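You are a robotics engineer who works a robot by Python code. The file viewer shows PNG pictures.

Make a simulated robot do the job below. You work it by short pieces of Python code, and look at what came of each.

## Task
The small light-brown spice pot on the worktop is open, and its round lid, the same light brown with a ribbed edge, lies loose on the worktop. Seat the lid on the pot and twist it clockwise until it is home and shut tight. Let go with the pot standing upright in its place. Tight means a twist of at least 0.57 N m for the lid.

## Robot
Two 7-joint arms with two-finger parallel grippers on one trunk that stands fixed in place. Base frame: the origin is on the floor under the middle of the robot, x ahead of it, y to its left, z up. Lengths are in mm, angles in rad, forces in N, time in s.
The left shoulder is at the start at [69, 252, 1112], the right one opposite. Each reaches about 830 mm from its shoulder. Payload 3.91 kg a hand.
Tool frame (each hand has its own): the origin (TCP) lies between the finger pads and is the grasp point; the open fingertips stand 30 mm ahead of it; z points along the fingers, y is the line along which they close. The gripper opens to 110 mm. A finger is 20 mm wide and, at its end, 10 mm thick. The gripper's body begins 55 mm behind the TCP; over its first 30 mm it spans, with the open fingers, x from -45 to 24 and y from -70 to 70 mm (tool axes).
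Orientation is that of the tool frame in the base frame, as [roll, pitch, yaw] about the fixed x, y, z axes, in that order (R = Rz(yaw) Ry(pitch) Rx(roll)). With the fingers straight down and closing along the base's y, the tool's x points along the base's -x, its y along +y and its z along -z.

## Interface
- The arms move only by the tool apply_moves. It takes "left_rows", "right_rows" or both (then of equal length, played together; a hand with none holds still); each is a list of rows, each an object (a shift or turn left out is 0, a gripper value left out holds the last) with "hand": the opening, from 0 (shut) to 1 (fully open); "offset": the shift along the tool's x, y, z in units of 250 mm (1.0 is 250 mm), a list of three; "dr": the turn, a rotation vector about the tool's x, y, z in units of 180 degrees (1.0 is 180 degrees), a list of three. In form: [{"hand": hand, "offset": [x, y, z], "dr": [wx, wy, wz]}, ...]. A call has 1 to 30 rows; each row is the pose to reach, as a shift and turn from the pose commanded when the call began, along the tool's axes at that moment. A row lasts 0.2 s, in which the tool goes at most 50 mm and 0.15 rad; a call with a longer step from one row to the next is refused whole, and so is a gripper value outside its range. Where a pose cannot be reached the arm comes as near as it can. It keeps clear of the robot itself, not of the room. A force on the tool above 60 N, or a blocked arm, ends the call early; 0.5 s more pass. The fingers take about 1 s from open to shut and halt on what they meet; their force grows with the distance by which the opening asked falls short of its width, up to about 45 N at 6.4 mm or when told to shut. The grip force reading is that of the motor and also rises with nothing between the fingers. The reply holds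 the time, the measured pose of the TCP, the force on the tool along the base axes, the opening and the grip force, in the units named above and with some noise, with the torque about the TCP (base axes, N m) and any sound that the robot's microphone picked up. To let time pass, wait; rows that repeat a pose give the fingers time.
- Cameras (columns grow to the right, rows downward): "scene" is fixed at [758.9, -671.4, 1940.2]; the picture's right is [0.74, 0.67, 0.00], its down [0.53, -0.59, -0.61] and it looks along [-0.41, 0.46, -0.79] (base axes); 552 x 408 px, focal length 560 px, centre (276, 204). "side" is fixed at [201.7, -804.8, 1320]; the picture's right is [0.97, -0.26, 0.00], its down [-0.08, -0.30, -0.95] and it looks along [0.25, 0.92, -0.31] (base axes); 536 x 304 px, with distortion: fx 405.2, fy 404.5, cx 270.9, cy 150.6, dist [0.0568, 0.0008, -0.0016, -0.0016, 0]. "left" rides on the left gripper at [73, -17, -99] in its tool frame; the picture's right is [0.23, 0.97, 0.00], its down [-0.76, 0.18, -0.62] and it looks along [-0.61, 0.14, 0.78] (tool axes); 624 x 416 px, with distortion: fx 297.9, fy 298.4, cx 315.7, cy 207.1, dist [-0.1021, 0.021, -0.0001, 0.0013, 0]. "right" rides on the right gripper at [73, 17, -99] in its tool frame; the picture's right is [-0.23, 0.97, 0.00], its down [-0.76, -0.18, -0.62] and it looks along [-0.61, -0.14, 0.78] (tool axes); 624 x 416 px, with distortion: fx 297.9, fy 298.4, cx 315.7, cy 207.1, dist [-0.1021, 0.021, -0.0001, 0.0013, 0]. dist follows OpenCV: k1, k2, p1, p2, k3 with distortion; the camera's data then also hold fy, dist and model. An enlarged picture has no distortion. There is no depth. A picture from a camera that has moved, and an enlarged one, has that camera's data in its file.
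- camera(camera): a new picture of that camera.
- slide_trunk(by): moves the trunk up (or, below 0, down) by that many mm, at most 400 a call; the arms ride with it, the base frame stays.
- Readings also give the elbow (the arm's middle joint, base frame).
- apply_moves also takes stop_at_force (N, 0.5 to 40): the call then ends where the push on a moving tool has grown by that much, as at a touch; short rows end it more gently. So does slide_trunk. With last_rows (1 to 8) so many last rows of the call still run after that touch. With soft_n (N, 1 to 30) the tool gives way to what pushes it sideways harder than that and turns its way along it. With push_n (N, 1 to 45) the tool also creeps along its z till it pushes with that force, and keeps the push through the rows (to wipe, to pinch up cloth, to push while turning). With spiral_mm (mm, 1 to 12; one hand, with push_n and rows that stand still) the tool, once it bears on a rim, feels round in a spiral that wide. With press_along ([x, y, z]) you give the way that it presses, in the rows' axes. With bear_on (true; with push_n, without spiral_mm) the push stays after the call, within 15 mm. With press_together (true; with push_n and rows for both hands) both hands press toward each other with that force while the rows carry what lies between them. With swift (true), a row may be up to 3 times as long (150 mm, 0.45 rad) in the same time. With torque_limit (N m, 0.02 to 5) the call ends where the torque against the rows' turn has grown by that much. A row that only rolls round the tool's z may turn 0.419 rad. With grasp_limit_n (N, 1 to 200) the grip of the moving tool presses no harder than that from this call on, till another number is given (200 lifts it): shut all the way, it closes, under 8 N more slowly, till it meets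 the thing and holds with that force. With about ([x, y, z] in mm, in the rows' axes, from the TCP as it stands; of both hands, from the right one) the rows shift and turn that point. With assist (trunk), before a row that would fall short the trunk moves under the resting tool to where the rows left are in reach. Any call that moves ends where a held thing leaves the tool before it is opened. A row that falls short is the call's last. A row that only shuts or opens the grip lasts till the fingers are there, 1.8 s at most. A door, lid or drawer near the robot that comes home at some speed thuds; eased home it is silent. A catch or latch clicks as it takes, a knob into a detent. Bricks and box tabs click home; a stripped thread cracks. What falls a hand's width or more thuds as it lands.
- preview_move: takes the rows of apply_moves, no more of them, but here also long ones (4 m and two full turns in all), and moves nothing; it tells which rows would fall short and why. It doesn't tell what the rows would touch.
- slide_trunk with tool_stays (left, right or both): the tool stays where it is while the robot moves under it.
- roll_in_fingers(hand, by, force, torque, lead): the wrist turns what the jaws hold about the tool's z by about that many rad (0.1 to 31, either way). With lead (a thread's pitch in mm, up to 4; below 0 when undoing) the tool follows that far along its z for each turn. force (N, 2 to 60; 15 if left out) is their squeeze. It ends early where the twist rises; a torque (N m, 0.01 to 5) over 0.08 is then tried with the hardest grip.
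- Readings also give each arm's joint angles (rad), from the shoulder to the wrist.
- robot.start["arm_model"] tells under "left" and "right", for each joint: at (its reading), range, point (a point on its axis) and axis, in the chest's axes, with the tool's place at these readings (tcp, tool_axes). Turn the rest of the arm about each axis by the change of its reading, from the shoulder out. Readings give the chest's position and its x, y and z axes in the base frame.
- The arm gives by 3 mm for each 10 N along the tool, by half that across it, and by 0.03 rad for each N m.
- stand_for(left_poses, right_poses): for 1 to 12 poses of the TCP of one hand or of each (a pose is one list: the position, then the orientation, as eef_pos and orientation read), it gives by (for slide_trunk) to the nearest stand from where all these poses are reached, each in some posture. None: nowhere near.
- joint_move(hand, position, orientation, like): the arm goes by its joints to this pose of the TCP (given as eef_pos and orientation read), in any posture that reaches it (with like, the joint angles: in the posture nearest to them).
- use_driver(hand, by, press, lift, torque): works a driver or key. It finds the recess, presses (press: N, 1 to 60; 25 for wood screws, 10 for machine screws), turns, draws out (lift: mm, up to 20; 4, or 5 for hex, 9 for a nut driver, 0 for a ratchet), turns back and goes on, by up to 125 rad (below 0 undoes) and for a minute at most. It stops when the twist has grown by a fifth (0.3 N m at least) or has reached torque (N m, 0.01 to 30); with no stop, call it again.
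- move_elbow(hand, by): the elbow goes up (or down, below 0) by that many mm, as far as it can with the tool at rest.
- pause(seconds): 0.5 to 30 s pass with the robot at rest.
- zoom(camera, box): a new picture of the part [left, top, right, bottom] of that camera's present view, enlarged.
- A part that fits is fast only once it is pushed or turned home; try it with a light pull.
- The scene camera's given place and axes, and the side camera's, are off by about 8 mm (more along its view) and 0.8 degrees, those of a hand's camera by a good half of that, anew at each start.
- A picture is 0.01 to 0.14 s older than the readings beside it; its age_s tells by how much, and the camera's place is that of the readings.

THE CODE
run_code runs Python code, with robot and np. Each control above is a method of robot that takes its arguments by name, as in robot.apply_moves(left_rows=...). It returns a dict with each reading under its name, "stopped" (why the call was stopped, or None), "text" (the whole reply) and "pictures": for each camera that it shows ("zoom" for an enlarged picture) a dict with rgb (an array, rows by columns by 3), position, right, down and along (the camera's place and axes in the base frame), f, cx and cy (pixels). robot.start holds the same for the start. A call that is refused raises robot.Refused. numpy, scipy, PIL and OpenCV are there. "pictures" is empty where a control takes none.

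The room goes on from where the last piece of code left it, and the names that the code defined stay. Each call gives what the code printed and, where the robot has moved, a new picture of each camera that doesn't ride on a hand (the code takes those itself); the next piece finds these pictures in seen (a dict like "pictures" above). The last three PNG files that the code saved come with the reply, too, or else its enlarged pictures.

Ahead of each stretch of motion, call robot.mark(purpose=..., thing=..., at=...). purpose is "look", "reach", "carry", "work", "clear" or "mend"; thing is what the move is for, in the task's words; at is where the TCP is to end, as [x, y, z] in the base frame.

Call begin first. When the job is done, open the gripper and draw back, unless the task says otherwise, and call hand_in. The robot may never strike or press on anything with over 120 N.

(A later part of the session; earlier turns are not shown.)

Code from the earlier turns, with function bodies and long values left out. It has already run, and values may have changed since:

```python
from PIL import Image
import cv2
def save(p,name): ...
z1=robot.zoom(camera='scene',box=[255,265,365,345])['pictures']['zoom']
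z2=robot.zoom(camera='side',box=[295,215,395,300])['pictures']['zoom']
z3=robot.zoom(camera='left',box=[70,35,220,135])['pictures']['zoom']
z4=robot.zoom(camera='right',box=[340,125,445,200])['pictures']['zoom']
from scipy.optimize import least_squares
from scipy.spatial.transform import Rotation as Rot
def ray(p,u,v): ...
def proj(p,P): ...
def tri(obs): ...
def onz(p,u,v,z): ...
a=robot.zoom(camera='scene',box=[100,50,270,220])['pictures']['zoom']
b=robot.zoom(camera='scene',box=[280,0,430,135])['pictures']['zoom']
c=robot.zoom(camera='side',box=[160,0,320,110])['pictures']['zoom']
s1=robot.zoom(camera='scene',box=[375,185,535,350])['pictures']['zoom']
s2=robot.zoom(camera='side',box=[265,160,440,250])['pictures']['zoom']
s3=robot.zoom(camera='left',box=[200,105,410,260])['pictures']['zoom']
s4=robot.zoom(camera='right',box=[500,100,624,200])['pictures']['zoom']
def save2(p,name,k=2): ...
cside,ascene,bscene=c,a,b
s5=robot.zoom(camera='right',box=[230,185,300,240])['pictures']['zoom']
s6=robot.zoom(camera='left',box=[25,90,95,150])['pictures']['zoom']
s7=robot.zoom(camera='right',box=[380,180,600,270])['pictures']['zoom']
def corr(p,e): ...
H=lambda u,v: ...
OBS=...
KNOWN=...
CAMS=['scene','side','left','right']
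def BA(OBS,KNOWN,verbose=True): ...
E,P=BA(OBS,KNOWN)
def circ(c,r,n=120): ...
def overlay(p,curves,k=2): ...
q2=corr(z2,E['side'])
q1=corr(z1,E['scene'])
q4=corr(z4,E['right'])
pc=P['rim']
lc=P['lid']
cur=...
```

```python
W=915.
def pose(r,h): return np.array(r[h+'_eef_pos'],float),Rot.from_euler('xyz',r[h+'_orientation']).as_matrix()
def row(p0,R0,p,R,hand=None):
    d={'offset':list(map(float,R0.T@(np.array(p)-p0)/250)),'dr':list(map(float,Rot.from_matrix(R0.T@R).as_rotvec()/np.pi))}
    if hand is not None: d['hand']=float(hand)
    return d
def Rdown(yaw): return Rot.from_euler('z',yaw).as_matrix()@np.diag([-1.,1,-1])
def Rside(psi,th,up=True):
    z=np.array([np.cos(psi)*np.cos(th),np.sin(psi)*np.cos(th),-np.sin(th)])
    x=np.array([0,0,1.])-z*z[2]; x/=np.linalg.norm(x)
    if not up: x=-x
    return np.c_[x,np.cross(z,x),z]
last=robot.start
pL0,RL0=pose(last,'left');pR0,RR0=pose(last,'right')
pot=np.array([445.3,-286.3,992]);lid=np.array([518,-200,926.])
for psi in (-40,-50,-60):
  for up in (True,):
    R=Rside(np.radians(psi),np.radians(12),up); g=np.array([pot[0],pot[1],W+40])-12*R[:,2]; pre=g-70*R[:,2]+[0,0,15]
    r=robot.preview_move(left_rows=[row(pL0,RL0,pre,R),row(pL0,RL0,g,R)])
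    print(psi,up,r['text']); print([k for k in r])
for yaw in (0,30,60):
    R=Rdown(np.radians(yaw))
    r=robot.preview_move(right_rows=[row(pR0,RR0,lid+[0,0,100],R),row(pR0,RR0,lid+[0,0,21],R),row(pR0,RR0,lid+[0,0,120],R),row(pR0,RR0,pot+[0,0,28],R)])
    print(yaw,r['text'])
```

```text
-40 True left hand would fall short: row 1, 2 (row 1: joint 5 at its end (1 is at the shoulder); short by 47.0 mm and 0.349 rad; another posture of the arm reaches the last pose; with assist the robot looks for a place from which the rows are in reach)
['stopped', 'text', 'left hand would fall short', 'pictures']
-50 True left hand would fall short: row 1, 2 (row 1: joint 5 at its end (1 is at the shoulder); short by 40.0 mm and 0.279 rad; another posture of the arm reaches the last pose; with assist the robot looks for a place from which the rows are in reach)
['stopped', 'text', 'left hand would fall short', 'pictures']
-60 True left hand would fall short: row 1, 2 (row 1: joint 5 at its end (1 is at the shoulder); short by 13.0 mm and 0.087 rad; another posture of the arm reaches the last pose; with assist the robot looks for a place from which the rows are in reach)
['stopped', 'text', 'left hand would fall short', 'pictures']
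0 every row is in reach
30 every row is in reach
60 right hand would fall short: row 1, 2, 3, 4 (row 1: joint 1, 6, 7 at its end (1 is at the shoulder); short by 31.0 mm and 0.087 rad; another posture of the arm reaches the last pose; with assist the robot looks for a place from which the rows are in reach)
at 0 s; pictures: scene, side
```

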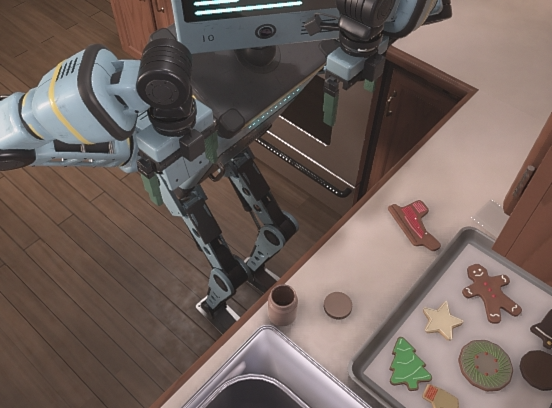

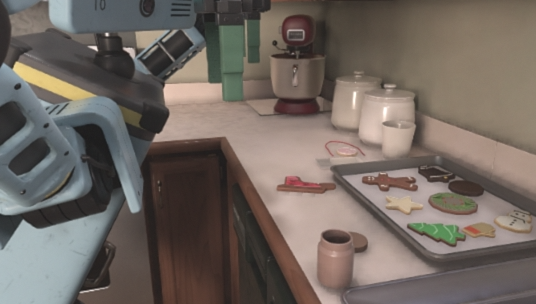

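```python
AM=robot.start['arm_model']
def chest(r): return np.array(r['chest position']),np.array(r['chest axes']).T
def fk(h,q,r=None):
    m=AM[h]; c,C=chest(r or last); R=np.eye(3);t=np.zeros(3);pts=[]
    for i in range(7):
        p=np.array(m['point'][i]);a=np.array(m['axis'][i]);a=a/np.linalg.norm(a)
        pts.append(c+C@(R@p+t))
        Ri=Rot.from_rotvec(a*(q[i]-m['at'][i])).as_matrix()
        t=R@(p-Ri@p)+t;R=R@Ri
    T=np.array(m['tool_axes']).T
    return c+C@(R@np.array(m['tcp'])+t),C@R@T,np.array(pts)
def ik(h,p,R,q0,w=1.,r=None):
    rg=np.array(AM[h]['range']); q0=np.clip(q0,rg[:,0]+1e-4,rg[:,1]-1e-4)
    def f(q):
        P_,R_,_=fk(h,q,r); return np.r_[P_-p,300*Rot.from_matrix(R.T@R_).as_rotvec(),w*(q-q0)]
    s=least_squares(f,q0,bounds=(rg[:,0],rg[:,1])); return s.x,np.linalg.norm(s.fun[:6])
print(fk('left',last['left_joint angles'])[:2])
def slerp(Ra,Rb,s): return Ra@Rot.from_rotvec(s*Rot.from_matrix(Ra.T@Rb).as_rotvec()).as_matrix()
def follow(h,poses,q,pr=False):
    for p,R in poses:
        q,e=ik(h,p,R,np.array(q),w=5)
        if pr: print(q.round(2),round(e,1),fk(h,q)[2][3].round(),fk(h,q)[2][5].round())
    return q,e
for up in (True,False):
  for psi in (-50,-65):
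    R=Rside(np.radians(psi),np.radians(12),up); g=np.array([pot[0],pot[1],W+40])-12*R[:,2]; pre=g-70*R[:,2]+[0,0,15]
    ps=[(pL0+(pre-pL0)*s,slerp(RL0,R,s)) for s in np.linspace(.1,1,10)]+[(g,R)]
    print(up,psi); follow('left',ps,last['left_joint angles'],True)
    print(robot.preview_move(left_rows=[row(pL0,RL0,pre,R),row(pL0,RL0,g,R)])['text'])
R=Rdown(0)
ps=[(pR0+(lid+[0,0,100]-pR0)*s,R) for s in np.linspace(.2,1,5)]+[(lid+[0,0,21],R),(pot+[0,0,28],R)]
follow('right',ps,last['right_joint angles'],True)
```

```text
(array([ 364.47988691,  -16.57866635, 1271.95688893]), array([[-1.00006480e+00, -2.80082737e-03,  9.21714921e-05],
       [-2.81776067e-03,  9.99996887e-01, -1.57183239e-04],
       [-9.23282774e-05, -1.47780872e-04, -1.00006816e+00]]))
True -50
[ 2.62  0.13 -1.24  1.47 -0.96  1.82 -1.39] 0.0 [ 347.  267. 1295.] [ 379.   -9. 1431.]
[ 2.55  0.18 -1.25  1.58 -0.99  1.61 -1.18] 0.1 [ 359.  283. 1273.] [ 386.    0. 1395.]
[ 2.47  0.23 -1.28  1.7  -1.05  1.39 -0.97] 0.1 [ 369.  298. 1249.] [ 388.    8. 1354.]
[ 2.41  0.27 -1.32  1.82 -1.17  1.16 -0.74] 0.1 [ 376.  311. 1227.] [ 383.   13. 1310.]
[ 2.35  0.29 -1.38  1.93 -1.38  0.94 -0.43] 0.1 [ 381.  318. 1207.] [ 373.   14. 1263.]
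[ 2.25  0.28 -1.42  2.02 -1.73  0.82 -0.03] 0.2 [ 390.  313. 1174.] [ 358.    9. 1214.]
[ 2.05  0.22 -1.38  2.08 -2.17  0.88  0.36] 0.2 [ 399.  295. 1111.] [ 339.   -3. 1165.]
[ 1.84  0.13 -1.37  2.1  -2.56  1.    0.64] 0.1 [ 394.  267. 1040.] [ 318.  -22. 1116.]
[ 1.71  0.05 -1.42  2.06 -2.86  1.08  0.9 ] 7.9 [382. 239. 999.] [ 300.  -48. 1077.]
[ 2.72 -0.4  -2.13  1.97 -2.86  1.11  2.45] 25.1 [ 314.   98. 1279.] [ 262.  -96. 1044.]
[ 2.46 -0.4  -2.1   1.67 -2.86  0.96  2.17] 34.9 [ 348.   97. 1210.] [ 311. -149. 1027.]
left hand would fall short: row 1, 2 (row 1: joint 5 at its end (1 is at the shoulder); short by 40.0 mm and 0.279 rad; another posture of the arm reaches the last pose; with assist the robot looks for a place from which the rows are in reach)
True -65
[ 2.62  0.12 -1.24  1.45 -0.95  1.84 -1.41] 0.0 [ 348.  264. 1294.] [ 384.  -10. 1431.]
[ 2.54  0.16 -1.25  1.53 -0.96  1.66 -1.24] 0.0 [ 361.  277. 1270.] [ 398.   -2. 1396.]
[ 2.46  0.21 -1.27  1.63 -1.    1.46 -1.07] 0.0 [ 372.  291. 1245.] [ 406.    5. 1356.]
[ 2.38  0.25 -1.3   1.73 -1.07  1.24 -0.89] 0.1 [ 380.  304. 1219.] [ 409.   12. 1313.]
[ 2.31  0.28 -1.35  1.82 -1.19  1.02 -0.69] 0.1 [ 386.  314. 1194.] [ 406.   15. 1266.]
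[ 2.24  0.29 -1.42  1.91 -1.39  0.8  -0.43] 0.1 [ 390.  319. 1171.] [ 398.   14. 1218.]
[ 2.12  0.28 -1.44  1.97 -1.75  0.67 -0.05] 0.2 [ 395.  315. 1132.] [ 386.    8. 1169.]
[ 1.89  0.23 -1.37  2.01 -2.18  0.72  0.29] 0.2 [ 394.  298. 1057.] [ 371.   -3. 1120.]
[ 1.63  0.15 -1.3   2.   -2.55  0.8   0.51] 0.1 [373. 272. 978.] [ 352.  -21. 1072.]
[ 1.32  0.03 -1.19  1.96 -2.86  0.85  0.55] 0.3 [318. 232. 892.] [ 333.  -45. 1027.]
[ 1.25 -0.16 -1.15  1.65 -2.86  0.72  0.38] 0.3 [297. 172. 882.] [ 362. -107.  997.]
every row is in reach
False -50
[ 2.66  0.1  -1.23  1.52 -1.1   1.88 -1.62] 0.0 [ 340.  256. 1306.] [ 345.  -26. 1431.]
[ 2.63  0.1  -1.25  1.65 -1.23  1.75 -1.62] 0.0 [ 347.  257. 1296.] [ 325.  -33. 1397.]
[ 2.59  0.1  -1.28  1.78 -1.39  1.63 -1.6 ] 0.0 [ 354.  256. 1285.] [ 308.  -39. 1360.]
[ 2.55  0.09 -1.33  1.88 -1.56  1.51 -1.57] 0.0 [ 361.  253. 1272.] [ 293.  -45. 1319.]
[ 2.51  0.07 -1.39  1.97 -1.77  1.42 -1.53] 0.0 [ 368.  246. 1259.] [ 281.  -50. 1275.]
[ 2.46  0.04 -1.48  2.04 -2.    1.34 -1.47] 0.0 [ 375.  236. 1242.] [ 272.  -55. 1229.]
[ 2.41  0.01 -1.57  2.08 -2.27  1.29 -1.41] 0.0 [ 383.  223. 1221.] [ 267.  -60. 1180.]
[ 2.33 -0.04 -1.68  2.09 -2.54  1.25 -1.36] 0.1 [ 389.  209. 1195.] [ 266.  -66. 1130.]
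[ 2.25 -0.08 -1.79  2.05 -2.83  1.22 -1.32] 0.1 [ 393.  195. 1165.] [ 268.  -74. 1079.]
[ 2.72 -0.4  -2.13  1.97 -2.86  1.11 -0.69] 25.1 [ 313.   98. 1279.] [ 262.  -96. 1044.]
[ 2.46 -0.4  -2.1   1.67 -2.86  0.95 -0.97] 34.9 [ 348.   97. 1210.] [ 311. -149. 1027.]
left hand would fall short: row 1, 2 (row 1: the arm would meet the robot's body; short by 339.0 mm and 1.501 rad; another posture of the arm reaches the last pose; with assist the robot looks for a place from which the rows are in reach)
False -65
[ 2.65  0.11 -1.22  1.52 -1.1   1.87 -1.64] 0.0 [ 342.  259. 1303.] [ 348.  -21. 1431.]
[ 2.6   0.12 -1.23  1.66 -1.24  1.73 -1.67] 0.0 [ 351.  265. 1289.] [ 333.  -24. 1397.]
[ 2.55  0.14 -1.25  1.79 -1.39  1.59 -1.68] 0.0 [ 360.  269. 1273.] [ 320.  -25. 1359.]
[ 2.49  0.14 -1.29  1.9  -1.57  1.46 -1.69] 0.0 [ 370.  271. 1254.] [ 310.  -25. 1318.]
[ 2.42  0.15 -1.35  1.99 -1.77  1.34 -1.68] 0.0 [ 379.  271. 1233.] [ 304.  -26. 1274.]
[ 2.35  0.14 -1.42  2.06 -2.01  1.23 -1.67] 0.0 [ 388.  269. 1208.] [ 301.  -27. 1227.]
[ 2.26  0.13 -1.5   2.1  -2.28  1.13 -1.67] 0.0 [ 395.  266. 1176.] [ 303.  -29. 1179.]
[ 2.15  0.12 -1.58  2.1  -2.55  1.03 -1.68] 0.1 [ 401.  263. 1138.] [ 309.  -32. 1128.]
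[ 2.03  0.11 -1.64  2.05 -2.83  0.91 -1.71] 0.1 [ 401.  260. 1094.] [ 319.  -37. 1078.]
[ 1.35  0.04 -1.22  1.96 -2.86  0.84 -2.56] 1.3 [324. 235. 898.] [ 334.  -45. 1027.]
[ 1.25 -0.16 -1.15  1.65 -2.86  0.72 -2.76] 0.3 [297. 172. 883.] [ 362. -107.  997.]
every row is in reach
[ 0.52  2.25  0.64  2.01 -0.67  1.74 -2.39] 0.0 [  88. -500. 1337.] [ 320. -310. 1411.]
[ 0.33  2.34  0.65  2.02 -0.73  1.54 -2.38] 0.0 [ 132. -479. 1349.] [ 369. -282. 1362.]
[ 0.14  2.45  0.66  1.97 -0.78  1.37 -2.37] 0.0 [ 185. -452. 1354.] [ 419. -255. 1313.]
[-0.05  2.57  0.67  1.87 -0.82  1.24 -2.37] 0.0 [ 240. -418. 1346.] [ 468. -227. 1265.]
[-0.38  2.57  0.92  1.71 -1.03  1.3  -2.27] 0.2 [ 306. -414. 1283.] [ 518. -200. 1216.]
[-0.52  2.57  0.88  1.76 -1.16  1.16 -2.2 ] 0.0 [ 326. -415. 1249.] [ 518. -200. 1137.]
[-0.24  2.23  0.85  2.02 -1.15  1.36 -2.26] 0.1 [ 232. -503. 1261.] [ 445. -286. 1210.]
at 0 s; pictures: scene, side
```

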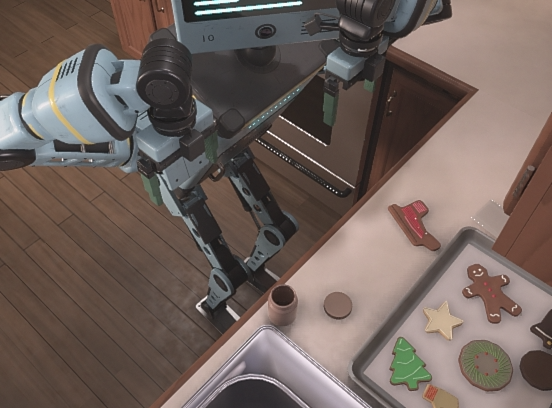

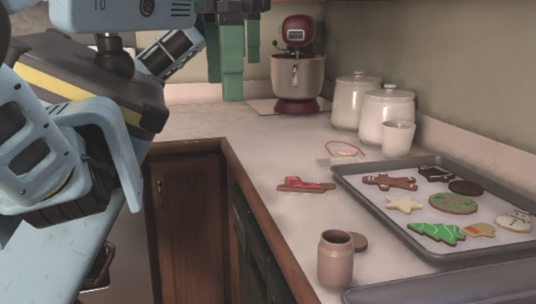

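```python
qL=np.array(last['left_joint angles'])
for psi in (-55,-65):
    R=Rside(np.radians(psi),np.radians(12)); g=np.array([pot[0],pot[1],W+40])-12*R[:,2]; pre=g-70*R[:,2]+[0,0,15]
    q=np.array([1.95,0,-1.65,1.9,0,-.9,-1.9])
    for _ in range(3): q,e=ik('left',pre,R,q,w=3)
    print(psi,pre.round(),q.round(2),e)
    for s in np.linspace(0,1,11):
        p_,R_,pts=fk('left',qL+(q-qL)*s); print(p_.round(),R_[:,2].round(2),pts[3].round(),pts[5].round())
    follow('left',[(g,R)],q,True)
print(fk('right',last['right_joint angles'])[2].round())
```

```text
-55 [ 399. -221.  987.] [ 1.79  0.01 -1.63  1.99 -0.01 -1.04 -1.76] 1.908684843584536e-09
[ 364.  -17. 1272.] [ 0. -0. -1.] [ 333.  253. 1316.] [ 364.  -17. 1462.]
[ 352.  -74. 1232.] [-0.17 -0.23 -0.96] [ 351.  250. 1290.] [ 384.  -30. 1414.]
[ 334. -125. 1207.] [-0.33 -0.44 -0.83] [ 366.  247. 1262.] [ 397.  -42. 1365.]
[ 317. -170. 1194.] [-0.46 -0.62 -0.64] [ 379.  244. 1234.] [ 404.  -52. 1315.]
[ 310. -206. 1189.] [-0.5  -0.77 -0.41] [ 389.  242. 1204.] [ 404.  -60. 1266.]
[ 315. -234. 1185.] [-0.44 -0.88 -0.18] [ 396.  239. 1173.] [ 399.  -67. 1218.]
[ 331. -253. 1173.] [-0.29 -0.96  0.  ] [ 400.  236. 1142.] [ 387.  -71. 1172.]
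[ 355. -262. 1148.] [-0.08 -0.99  0.1 ] [ 401.  233. 1111.] [ 370.  -73. 1130.]
[ 379. -260. 1107.] [ 0.17 -0.98  0.09] [ 400.  231. 1079.] [ 348.  -74. 1091.]
[ 396. -247. 1051.] [ 0.39 -0.92 -0.02] [ 395.  228. 1048.] [ 322.  -72. 1056.]
[ 399. -221.  987.] [ 0.56 -0.8  -0.21] [ 387.  225. 1018.] [ 293.  -68. 1027.]
[ 1.75 -0.12 -1.65  1.67 -0.05 -0.87 -1.75] 0.1 [ 377.  181. 1007.] [ 332. -124.  997.]
-65 [ 411. -214.  987.] [ 1.84  0.11 -1.64  1.96  0.06 -0.75 -1.81] 1.2546628121347542e-09
[ 364.  -17. 1272.] [ 0. -0. -1.] [ 333.  253. 1316.] [ 364.  -17. 1462.]
[ 354.  -65. 1234.] [-0.17 -0.21 -0.96] [ 350.  254. 1291.] [ 386.  -26. 1417.]
[ 338. -110. 1209.] [-0.33 -0.4  -0.85] [ 365.  254. 1265.] [ 401.  -34. 1371.]
[ 324. -149. 1194.] [-0.46 -0.57 -0.68] [ 377.  254. 1238.] [ 412.  -41. 1323.]
[ 317. -182. 1187.] [-0.52 -0.72 -0.47] [ 387.  254. 1210.] [ 416.  -46. 1276.]
[ 322. -208. 1181.] [-0.49 -0.83 -0.25] [ 395.  255. 1181.] [ 415.  -49. 1229.]
[ 337. -227. 1169.] [-0.37 -0.92 -0.07] [ 400.  255. 1152.] [ 408.  -52. 1183.]
[ 360. -239. 1145.] [-0.19 -0.98  0.03] [ 402.  256. 1122.] [ 396.  -52. 1139.]
[ 385. -241. 1106.] [ 0.03 -1.    0.04] [ 401.  256. 1092.] [ 379.  -51. 1098.]
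[ 404. -233. 1052.] [ 0.24 -0.97 -0.04] [ 398.  257. 1062.] [ 358.  -49. 1060.]
[ 411. -214.  987.] [ 0.41 -0.89 -0.21] [ 392.  258. 1033.] [ 333.  -45. 1027.]
[ 1.79 -0.06 -1.65  1.65  0.02 -0.62 -1.81] 0.1 [ 384.  200. 1017.] [ 362. -107.  997.]
[[  68. -183. 1112.]
 [  68. -253. 1112.]
 [  57. -333. 1170.]
 [  54. -511. 1324.]
 [ 127. -468. 1383.]
 [ 271. -337. 1460.]
 [ 271. -337. 1405.]]
at 0 s; pictures: none, as the robot has not moved
```

```python
def ikpos(h,p,qref):
    wts=np.array([1,1,1,1,30,30,30.])*3
    s=least_squares(lambda q:np.r_[fk(h,q)[0]-p,wts*(q-qref)],qref); return s.x
def ease(n,a=.2):
    t=np.linspace(0,1,401); v=np.clip(np.minimum(t,1-t)/a,0,1); s=np.cumsum(v); s=(s-s[0])/(s[-1]-s[0])
    return np.interp(np.arange(1,n+1)/n,t,s)
def steps(p0,R0,ps):
    a=[(p0,R0)]+[x[:2] for x in ps]
    return max(np.linalg.norm(a[i+1][0]-a[i][0]) for i in range(len(ps))),max(Rot.from_matrix(a[i][1].T@a[i+1][1]).magnitude() for i in range(len(ps)))
def leftpath(psi,n=24,pr=False,back=70,q1=2.1):
    R=Rside(np.radians(psi),np.radians(12)); g=np.array([pot[0],pot[1],W+40])-12*R[:,2]; pre=g-back*R[:,2]+[0,0,15]
    q=np.array([q1+.2,0,-1.8,1.9,-.3,-.9,-1.4])
    for _ in range(3): q,e=ik('left',pre,R,q,w=3)
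    ps=[]
    for s in ease(n,.12):
        p=pL0+(pre-pL0)*s; qq=ikpos('left',p,qL+(q-qL)*s); _,R_,pts=fk('left',qq); R_=Rot.from_matrix(R_).as_matrix()
        ps.append((p,R_))
        if pr: print(p.round(),qq.round(2),R_[:,2].round(2),pts[3].round(),pts[5].round())
    return ps,g,R
for psi in (-50,-55,-60):
    ps,g,R=leftpath(psi,pr=psi==-55)
    print(psi,steps(pL0,RL0,ps),robot.preview_move(left_rows=[row(pL0,RL0,*x) for x in ps+[(g,R)]])['text'])
```

```text
-50 (np.float64(16.74315882281061), 0.14091644256673333) left hand would fall short: row 21, 22, 23, 24, 25 (row 21: joint 5 at its end (1 is at the shoulder); short by 12.0 mm and 0.087 rad; another posture of the arm reaches the last pose; with assist the robot looks for a place from which the rows are in reach)
[ 366.  -19. 1269.] [ 2.69  0.1  -1.23  1.39 -0.96  1.98 -1.59] [-0.01 -0.02 -1.  ] [ 334.  256. 1314.] [ 368.  -15. 1459.]
[ 367.  -24. 1262.] [ 2.68  0.12 -1.25  1.42 -0.94  1.91 -1.58] [-0.03 -0.08 -1.  ] [ 336.  264. 1311.] [ 373.   -8. 1451.]
[ 368.  -32. 1250.] [ 2.66  0.17 -1.28  1.47 -0.9   1.78 -1.57] [-0.07 -0.18 -0.98] [ 340.  278. 1304.] [ 382.    2. 1437.]
[ 370.  -42. 1237.] [ 2.64  0.21 -1.32  1.52 -0.85  1.64 -1.56] [-0.12 -0.29 -0.95] [ 344.  293. 1296.] [ 393.   13. 1417.]
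[ 371.  -52. 1223.] [ 2.61  0.25 -1.36  1.57 -0.81  1.49 -1.55] [-0.17 -0.39 -0.9 ] [ 348.  306. 1286.] [ 404.   23. 1395.]
[ 373.  -61. 1210.] [ 2.58  0.29 -1.4   1.62 -0.76  1.35 -1.54] [-0.22 -0.49 -0.84] [ 351.  319. 1276.] [ 414.   32. 1370.]
[ 374.  -71. 1196.] [ 2.55  0.32 -1.45  1.67 -0.72  1.2  -1.52] [-0.25 -0.58 -0.78] [ 354.  329. 1266.] [ 423.   39. 1344.]
[ 376.  -81. 1183.] [ 2.52  0.35 -1.49  1.72 -0.67  1.06 -1.51] [-0.28 -0.66 -0.7 ] [ 357.  338. 1255.] [ 429.   44. 1316.]
[ 378.  -90. 1169.] [ 2.49  0.37 -1.54  1.77 -0.62  0.91 -1.5 ] [-0.29 -0.73 -0.62] [ 360.  345. 1244.] [ 433.   48. 1287.]
[ 379. -100. 1156.] [ 2.46  0.39 -1.58  1.81 -0.58  0.77 -1.49] [-0.29 -0.79 -0.54] [ 363.  350. 1233.] [ 434.   51. 1258.]
[ 381. -110. 1143.] [ 2.43  0.4  -1.63  1.86 -0.53  0.62 -1.47] [-0.27 -0.85 -0.46] [ 366.  353. 1223.] [ 432.   51. 1229.]
[ 382. -119. 1129.] [ 2.4   0.4  -1.67  1.9  -0.49  0.48 -1.46] [-0.24 -0.89 -0.38] [ 370.  353. 1213.] [ 428.   50. 1202.]
[ 384. -129. 1116.] [ 2.38  0.39 -1.71  1.94 -0.44  0.33 -1.45] [-0.19 -0.93 -0.32] [ 373.  351. 1204.] [ 421.   48. 1176.]
[ 386. -138. 1102.] [ 2.35  0.38 -1.74  1.97 -0.4   0.19 -1.44] [-0.14 -0.95 -0.26] [ 377.  347. 1195.] [ 412.   43. 1152.]
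[ 387. -148. 1089.] [ 2.32  0.36 -1.78  2.   -0.35  0.04 -1.42] [-0.07 -0.97 -0.22] [ 381.  340. 1187.] [ 401.   37. 1130.]
[ 389. -158. 1075.] [ 2.3   0.33 -1.8   2.03 -0.31 -0.1  -1.41] [ 0.   -0.98 -0.19] [ 386.  330. 1179.] [ 388.   29. 1111.]
[ 390. -167. 1062.] [ 2.28  0.29 -1.83  2.04 -0.26 -0.25 -1.4 ] [ 0.08 -0.98 -0.17] [ 390.  318. 1171.] [ 375.   19. 1094.]
[ 392. -177. 1048.] [ 2.25  0.24 -1.84  2.06 -0.21 -0.39 -1.39] [ 0.17 -0.97 -0.16] [ 394.  303. 1163.] [ 361.    8. 1079.]
[ 394. -187. 1035.] [ 2.23  0.19 -1.86  2.06 -0.17 -0.54 -1.37] [ 0.25 -0.95 -0.16] [ 397.  286. 1155.] [ 346.   -5. 1066.]
[ 395. -196. 1021.] [ 2.2   0.13 -1.87  2.05 -0.12 -0.68 -1.36] [ 0.34 -0.93 -0.17] [ 400.  266. 1147.] [ 331.  -20. 1054.]
[ 397. -206. 1008.] [ 2.18  0.06 -1.87  2.04 -0.08 -0.82 -1.35] [ 0.43 -0.89 -0.18] [ 401.  244. 1138.] [ 316.  -38. 1042.]
[ 398. -214.  996.] [ 2.15 -0.   -1.88  2.01 -0.04 -0.95 -1.34] [ 0.5  -0.84 -0.2 ] [ 400.  223. 1130.] [ 303.  -54. 1033.]
[ 399. -219.  989.] [ 2.14 -0.04 -1.88  1.99 -0.02 -1.02 -1.33] [ 0.55 -0.81 -0.21] [ 399.  209. 1124.] [ 295.  -65. 1028.]
[ 399. -221.  987.] [ 2.13 -0.05 -1.88  1.99 -0.01 -1.05 -1.33] [ 0.56 -0.8  -0.21] [ 399.  205. 1123.] [ 293.  -68. 1027.]
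-55 (np.float64(16.648667081972775), 0.13510559536435676) left hand would fall short: row 22, 23, 24, 25 (row 22: joint 5 at its end (1 is at the shoulder); short by 14.0 mm and 0.087 rad; another posture of the arm reaches the last pose; with assist the robot looks for a place from which the rows are in reach)
-60 (np.float64(16.575635724214788), 0.12940318464356007) left hand would fall short: row 23, 24, 25 (row 23: joint 5 at its end (1 is at the shoulder); short by 7.0 mm and 0.052 rad; another posture of the arm reaches the last pose; with assist the robot looks for a place from which the rows are in reach)
at 0 s; pictures: scene, side
```

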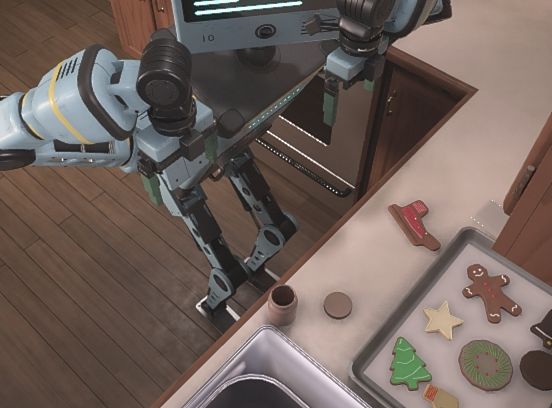

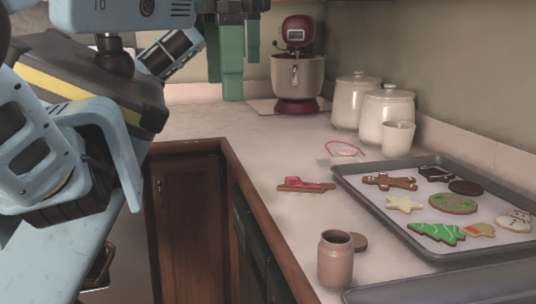

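```python
from scipy.spatial import cKDTree
def box(lo,hi,d=6):
    g=np.meshgrid(*[np.linspace(a,b,max(2,int((b-a)/d)+1)) for a,b in zip(lo,hi)]); return np.c_[[x.ravel() for x in g]].T
def cloud(h,w):
    s=-1 if h=='left' else 1; o=w/2
    B=[box([-11,o,-55],[11,o+18,0]),box([-11,o,0],[11,o+11,30]),box([-11,-o-18,-55],[11,-o,0]),box([-11,-o-11,0],[11,-o,30]),
       box([-24,-70,-120],[24,70,-55]),box([-55,-22,-115],[-24,22,-55]),box([-45,-45,-235],[45,45,-120]),box([62,s*17-18,-125],[98,s*17+18,-86]),box([30,s*10-12,-150],[85,s*10+12,-110])]
    return np.vstack(B)
def place(c,p,R): return c@R.T+p
def gap(A,B): return round(cKDTree(A).query(B)[0].min(),1)
potc=np.vstack([circ([pot[0],pot[1],z],28.5,40) for z in np.arange(915,993,5)])
cl,cr=cloud('left',110),cloud('right',110)
for psi,back in ((-60,70),(-60,90),(-65,90)):
    R=Rside(np.radians(psi),np.radians(12)); g=np.array([pot[0],pot[1],W+41])-12*R[:,2]; pre=g-back*R[:,2]+[0,0,5]
    q=np.array([2.3,0,-1.8,1.9,-.3,-.9,-1.4])
    for _ in range(3): q,e=ik('left',pre,R,q,w=3)
    print(psi,back,pre.round(),q.round(2),fk('left',q)[2][3].round())
    print(' right',[gap(place(cl,*fk('left',qL+(q-qL)*s)[:2]),place(cr,pR0,RR0)) for s in np.linspace(0,1,11)])
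    print(' pot',[gap(place(cl,*fk('left',qL+(q-qL)*s)[:2]),potc) for s in np.linspace(0.8,1,6)])
    print(' at lid',[gap(place(cloud('left',85),pre,R),place(cloud('right',76),lid+[0,0,21],Rdown(np.radians(y)))) for y in (0,15,25)])
    print(' at lid, left on pot',[gap(place(cloud('left',57),g,R),place(cloud('right',76),lid+[0,0,21],Rdown(np.radians(y)))) for y in (-15,0,15,25)])
    L=place(cloud('left',57),g,R)
    print(' twist',[gap(L,place(cloud('right',64),[pot[0],pot[1],1013],Rdown(np.radians(y)))) for y in range(0,360,30)],'lowest',L[L[:,0]>375][:,2].min())
```

```text
-60 70 [ 405. -217.  978.] [ 2.13 -0.01 -1.91  1.97 -0.08 -0.91 -1.31] [ 400.  221. 1121.]
 right [np.float64(186.2), np.float64(138.9), np.float64(98.3), np.float64(68.9), np.float64(63.6), np.float64(80.0), np.float64(88.0), np.float64(98.2), np.float64(120.8), np.float64(158.7), np.float64(204.6)]
 pot [np.float64(79.6), np.float64(61.0), np.float64(39.0), np.float64(19.0), np.float64(26.8), np.float64(45.0)]
 at lid [np.float64(23.0), np.float64(33.1), np.float64(26.3)]
 at lid, left on pot [np.float64(2.2), np.float64(0.5), np.float64(1.7), np.float64(0.3)]
 twist [np.float64(4.6), np.float64(6.0), np.float64(9.2), np.float64(9.4), np.float64(13.5), np.float64(9.4), np.float64(4.6), np.float64(6.0), np.float64(9.2), np.float64(9.4), np.float64(13.5), np.float64(9.4)] lowest 916.1319652444306
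-60 90 [ 395. -200.  982.] [ 2.14  0.03 -1.91  2.05 -0.08 -0.94 -1.31] [ 401.  235. 1125.]
 right [np.float64(186.2), np.float64(139.2), np.float64(98.9), np.float64(68.9), np.float64(60.9), np.float64(75.4), np.float64(92.2), np.float64(104.9), np.float64(125.4), np.float64(161.8), np.float64(207.2)]
 pot [np.float64(81.9), np.float64(62.4), np.float64(42.5), np.float64(30.6), np.float64(40.8), np.float64(59.1)]
 at lid [np.float64(34.7), np.float64(36.5), np.float64(28.2)]
 at lid, left on pot [np.float64(2.2), np.float64(0.5), np.float64(1.7), np.float64(0.3)]
 twist [np.float64(4.6), np.float64(6.0), np.float64(9.2), np.float64(9.4), np.float64(13.5), np.float64(9.4), np.float64(4.6), np.float64(6.0), np.float64(9.2), np.float64(9.4), np.float64(13.5), np.float64(9.4)] lowest 916.1319652444306
-65 90 [ 403. -196.  982.] [ 2.15  0.09 -1.92  2.03 -0.13 -0.79 -1.29] [ 402.  252. 1128.]
 right [np.float64(186.2), np.float64(144.4), np.float64(109.5), np.float64(83.2), np.float64(76.2), np.float64(89.0), np.float64(103.3), np.float64(117.4), np.float64(137.5), np.float64(172.4), np.float64(216.5)]
 pot [np.float64(77.0), np.float64(59.0), np.float64(41.3), np.float64(32.4), np.float64(42.6), np.float64(59.1)]
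 at lid [np.float64(32.2), np.float64(27.5), np.float64(18.7)]
 at lid, left on pot [np.float64(0.9), np.float64(0.8), np.float64(0.7), np.float64(1.1)]
 twist [np.float64(4.1), np.float64(4.4), np.float64(8.7), np.float64(10.0), np.float64(12.6), np.float64(8.7), np.float64(4.1), np.float64(4.4), np.float64(8.7), np.float64(10.0), np.float64(12.6), np.float64(8.7)] lowest 916.1319652444306
at 0 s; pictures: none, as the robot has not moved
```

```python
def wire(lo,hi):
    out=[]
    for ax in range(3):
        o=[i for i in range(3) if i!=ax]
        for a in (lo[o[0]],hi[o[0]]):
            for b in (lo[o[1]],hi[o[1]]):
                n=int((hi[ax]-lo[ax])/2)+2; X=np.zeros((n,3)); X[:,ax]=np.linspace(lo[ax],hi[ax],n); X[:,o[0]]=a; X[:,o[1]]=b; out.append(X)
    return np.vstack(out)
Mc=np.c_[[0.23,0.97,0],[-0.76,0.18,-0.62],[-0.61,0.14,0.78]]
camw=wire([-11,-11,-22],[11,11,-2])@Mc.T+[73,-17,-99]
ws=[wire([-45,-17,-100],[-24,17,-62]),wire([-24,-52,-100],[24,52,-55]),camw,circ([0,0,-125],36)]
Image.fromarray(overlay(corr(bscene,E['scene']),[place(w,pL0,RL0) for w in ws])).save('a.png')
```

```text
at 0 s; pictures: a.png
```

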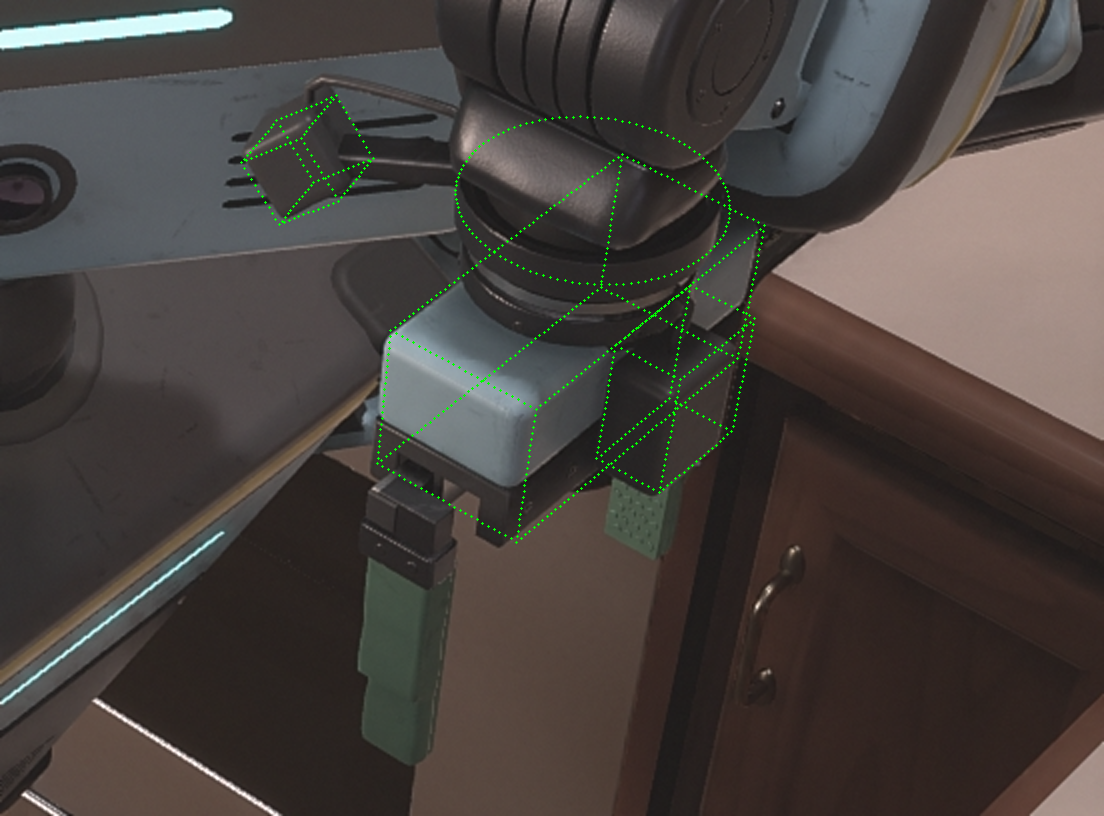

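```python
def cloud(h,w):
    s=-1 if h=='left' else 1; o=w/2
    cam=box([-13,-13,-28],[13,13,0],4)@Mc.T+[73,-17,-99]
    if h=='right': cam=cam*[1,-1,1]
    B=[box([-11,o,-70],[11,o+16,5],4),box([-11,o,0],[11,o+11,30],4),box([-11,-o-16,-70],[11,-o,5],4),box([-11,-o-11,0],[11,-o,30],4),
       box([-25,-54,-100],[25,54,-55]),box([-46,-18,-100],[-24,18,-55]),box([-40,-40,-230],[40,40,-100]),cam,box([30,s*10-8,-135],[85,s*10+8,-110])]
    return np.vstack(B)
for psi,back in ((-50,60),(-55,70),(-60,80)):
    R=Rside(np.radians(psi),np.radians(12)); g=np.array([pot[0],pot[1],W+41])-12*R[:,2]; pre=g-back*R[:,2]+[0,0,5]
    q=np.array([2.3,0,-1.8,1.9,-.3,-.9,-1.4])
    for _ in range(3): q,e=ik('left',pre,R,q,w=3)
    cl,cr=cloud('left',110),cloud('right',110)
    print(psi,back,pre.round(),q.round(2),fk('left',q)[2][3].round())
    print(' right',min(gap(place(cl,*fk('left',qL+(q-qL)*s)[:2]),place(cr,pR0,RR0)) for s in np.linspace(0,1,11)))
    print(' pot',min(gap(place(cl,*fk('left',qL+(q-qL)*s)[:2]),potc) for s in np.linspace(0.8,1,11)))
    print(' at lid',[float(gap(place(cloud('left',85),pre,R),place(cloud('right',76),lid+[0,0,21],Rdown(np.radians(y))))) for y in (0,15,25)])
    print(' at lid, left on pot',[float(gap(place(cloud('left',70),g,R),place(cloud('right',72),lid+[0,0,21],Rdown(np.radians(y))))) for y in (-15,0,15,25)])
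    L=place(cloud('left',57),g,R)
    print(' twist',[float(gap(L,place(cloud('right',64),[pot[0],pot[1],1013],Rdown(np.radians(y))))) for y in range(0,360,30)],'lowest',L[L[:,0]>375][:,2].min())
```

```text
-50 60 [ 400. -232.  976.] [ 2.08 -0.12 -1.88  1.93  0.   -1.16 -1.34] [ 395.  182. 1106.]
 right 45.6
 pot 9.4
 at lid [38.3, 41.5, 40.7]
 at lid, left on pot [12.8, 6.8, 1.4, 5.8]
 twist [8.7, 12.4, 8.6, 8.4, 11.6, 10.4, 8.7, 12.4, 8.6, 8.4, 11.6, 10.4] lowest 924.9352936510348
-55 70 [ 399. -221.  978.] [ 2.11 -0.05 -1.89  1.98 -0.03 -1.05 -1.33] [ 399.  205. 1115.]
 right 51.7
 pot 17.2
 at lid [37.3, 39.1, 35.4]
 at lid, left on pot [11.2, 0.9, 0.3, 2.7]
 twist [8.7, 15.5, 8.4, 8.6, 12.4, 9.8, 8.7, 15.5, 8.4, 8.6, 12.4, 9.8] lowest 924.9352936510348
-60 80 [ 400. -208.  980.] [ 2.14  0.01 -1.91  2.01 -0.08 -0.92 -1.31] [ 401.  228. 1123.]
 right 62.1
 pot 24.2
 at lid [35.3, 34.7, 29.0]
 at lid, left on pot [9.6, 0.5, 0.2, 1.9]
 twist [8.6, 17.4, 8.6, 9.0, 13.2, 9.0, 8.6, 17.4, 8.6, 9.0, 13.2, 9.0] lowest 924.9352936510348
at 0 s; pictures: none, as the robot has not moved
```

```python
RLg=Rside(np.radians(-60),np.radians(12)); gL=np.array([pot[0],pot[1],W+40])-13*RLg[:,2]; preL=gL-90*RLg[:,2]+[0,0,8]
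q=np.array([2.3,0,-1.8,1.9,-.3,-.9,-1.4])
for _ in range(3): q,e=ik('left',preL,RLg,q,w=3)
robot.mark(purpose='reach',thing='spice pot',at=list(map(float,preL)))
last=robot.joint_move(hand='left',position=list(map(float,preL)),orientation=list(map(float,Rot.from_matrix(RLg).as_euler('xyz'))),like=list(map(float,q)))
print(preL,q.round(2));print(last['text'])
pl2=robot.camera(camera='left')['pictures']['left']; save2(pl2,'l.png')
```

```text
[ 394.92539856 -199.0486309   984.41490415] [ 2.15  0.04 -1.91  2.06 -0.07 -0.94 -1.31]
clock: 5.0
left_eef_pos: [395.4, -199.8, 983.3]
left_orientation: [3.135, -1.36, -1.039]
left_ft_force: [-0.4, -0.4, 0.4]
left_wrist_torque: [-0.01, 0.0, 0.0]
left_width: 110.0
left_finger_force: 0.0
left_joint angles: [2.149, 0.035, -1.908, 2.058, -0.07, -0.948, -1.312]
left_elbow: [401.9, 238.3, 1124.0]
right_eef_pos: [270.5, -337.1, 1269.2]
right_orientation: [-3.141, 0.0, -3.142]
right_ft_force: [-0.1, -1.5, -1.1]
right_wrist_torque: [-0.04, 0.0, 0.0]
right_width: 109.8
right_finger_force: 0.1
right_joint angles: [0.681, 2.203, 0.651, 1.941, -0.602, 1.948, -2.403]
right_elbow: [54.4, -513.5, 1326.6]
trunk travel left (down, up): [-377.0, 138.0]
chest position: [52.1, -0.2, 1121.8]
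chest axes: [[0.8756, 0.0, -0.483], [0.0, 1.0, 0.0], [0.483, 0.0, 0.8756]]
at 5 s; pictures: scene, side, l.png
```

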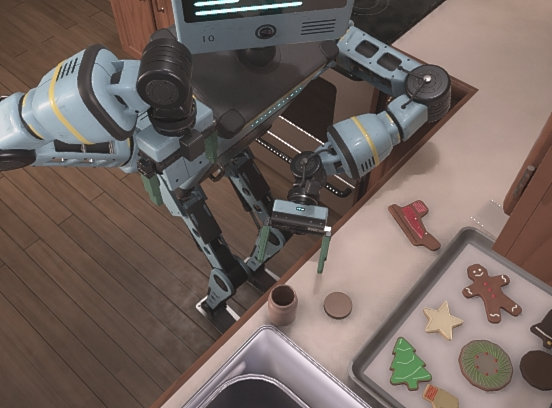

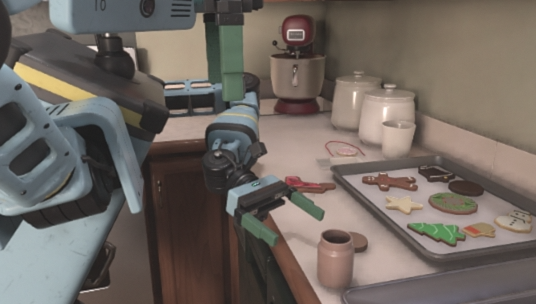

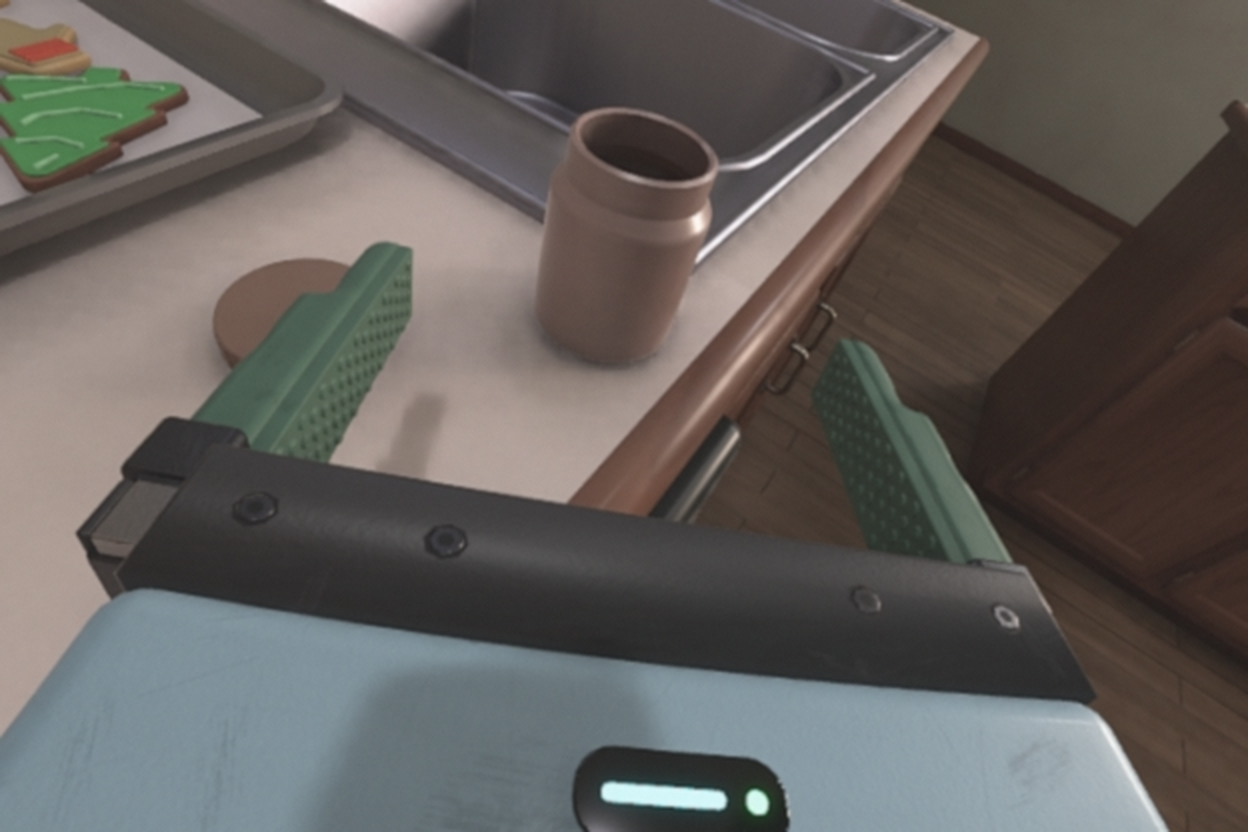

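```python
zl2=robot.zoom(camera='left',box=[215,45,410,190])['pictures']['zoom']
zl2b=robot.zoom(camera='left',box=[0,10,220,190])['pictures']['zoom']
from math import comb
def bez(Ps,s):
    n=len(Ps)-1; return sum(comb(n,i)*s**i*(1-s)**(n-i)*np.array(Ps[i],float) for i in range(n+1))
def bezarc(Ps,ss):
    t=np.linspace(0,1,300); X=np.array([bez(Ps,u) for u in t]); L=np.r_[0,np.cumsum(np.linalg.norm(np.diff(X,axis=0),axis=1))]
    return [bez(Ps,np.interp(s*L[-1],L,t)) for s in ss]
pR,RR=pose(last,'right'); pL,RL=pose(last,'left')
RRg=Rdown(np.radians(22)); hov=np.array([lid[0],lid[1],990.])
ss=ease(14,.25); pp=bezarc([pR,[440,-250,1240],[hov[0],hov[1],1160],hov],ss)
ps=[(p,slerp(RR,RRg,s),1-(1-76/110)*s) for p,s in zip(pp,ss)]
Lc=place(cloud('left',110),pL,RL)
gaps=[float(gap(Lc,place(cloud('right',110*h),p,R))) for p,R,h in ps]; print(gaps,steps(pR,RR,ps))
rows=[row(pR,RR,*x) for x in ps]; t=robot.preview_move(right_rows=rows)['text']; print(t)
if 'every row' in t and min(gaps)>15:
    robot.mark(purpose='reach',thing='lid',at=list(map(float,hov)))
    last=robot.apply_moves(right_rows=rows); print(last['text'])
    pr2=robot.camera(camera='right')['pictures']['right']; save2(pr2,'r.png')
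save2(zl2,'a.png');save2(zl2b,'b.png')
```

```text
[212.7, 200.4, 181.2, 158.2, 137.7, 119.8, 108.3, 96.9, 94.9, 64.1, 36.6, 31.7, 31.5, 31.3] (np.float64(42.2928079404366), 0.03660764124752947)
every row is in reach
clock: 8.2
left_eef_pos: [395.6, -200.0, 983.2]
left_orientation: [3.138, -1.362, -1.045]
left_ft_force: [0.1, -0.4, 0.8]
left_wrist_torque: [0.01, -0.02, -0.02]
left_width: 110.0
left_finger_force: 0.1
left_joint angles: [2.143, 0.035, -1.911, 2.056, -0.073, -0.946, -1.311]
left_elbow: [402.9, 235.2, 1124.7]
right_eef_pos: [517.4, -198.1, 990.2]
right_orientation: [-3.141, -0.002, -2.758]
right_ft_force: [0.7, -1.0, -0.9]
right_wrist_torque: [0.01, 0.01, 0.0]
right_width: 76.1
right_finger_force: 0.1
right_joint angles: [-0.567, 2.496, 1.087, 1.745, -1.203, 1.354, -2.56]
right_elbow: [320.8, -429.8, 1237.2]
right joints allow a turn about the tool's z of: [5.585, -0.349]
trunk travel left (down, up): [-377.0, 138.0]
chest position: [51.2, 0.3, 1122.8]
chest axes: [[0.8764, 0.0, -0.4816], [0.0, 1.0, 0.0], [0.4816, 0.0, 0.8764]]
at 8 s; pictures: scene, side, r.png, a.png, b.png
```

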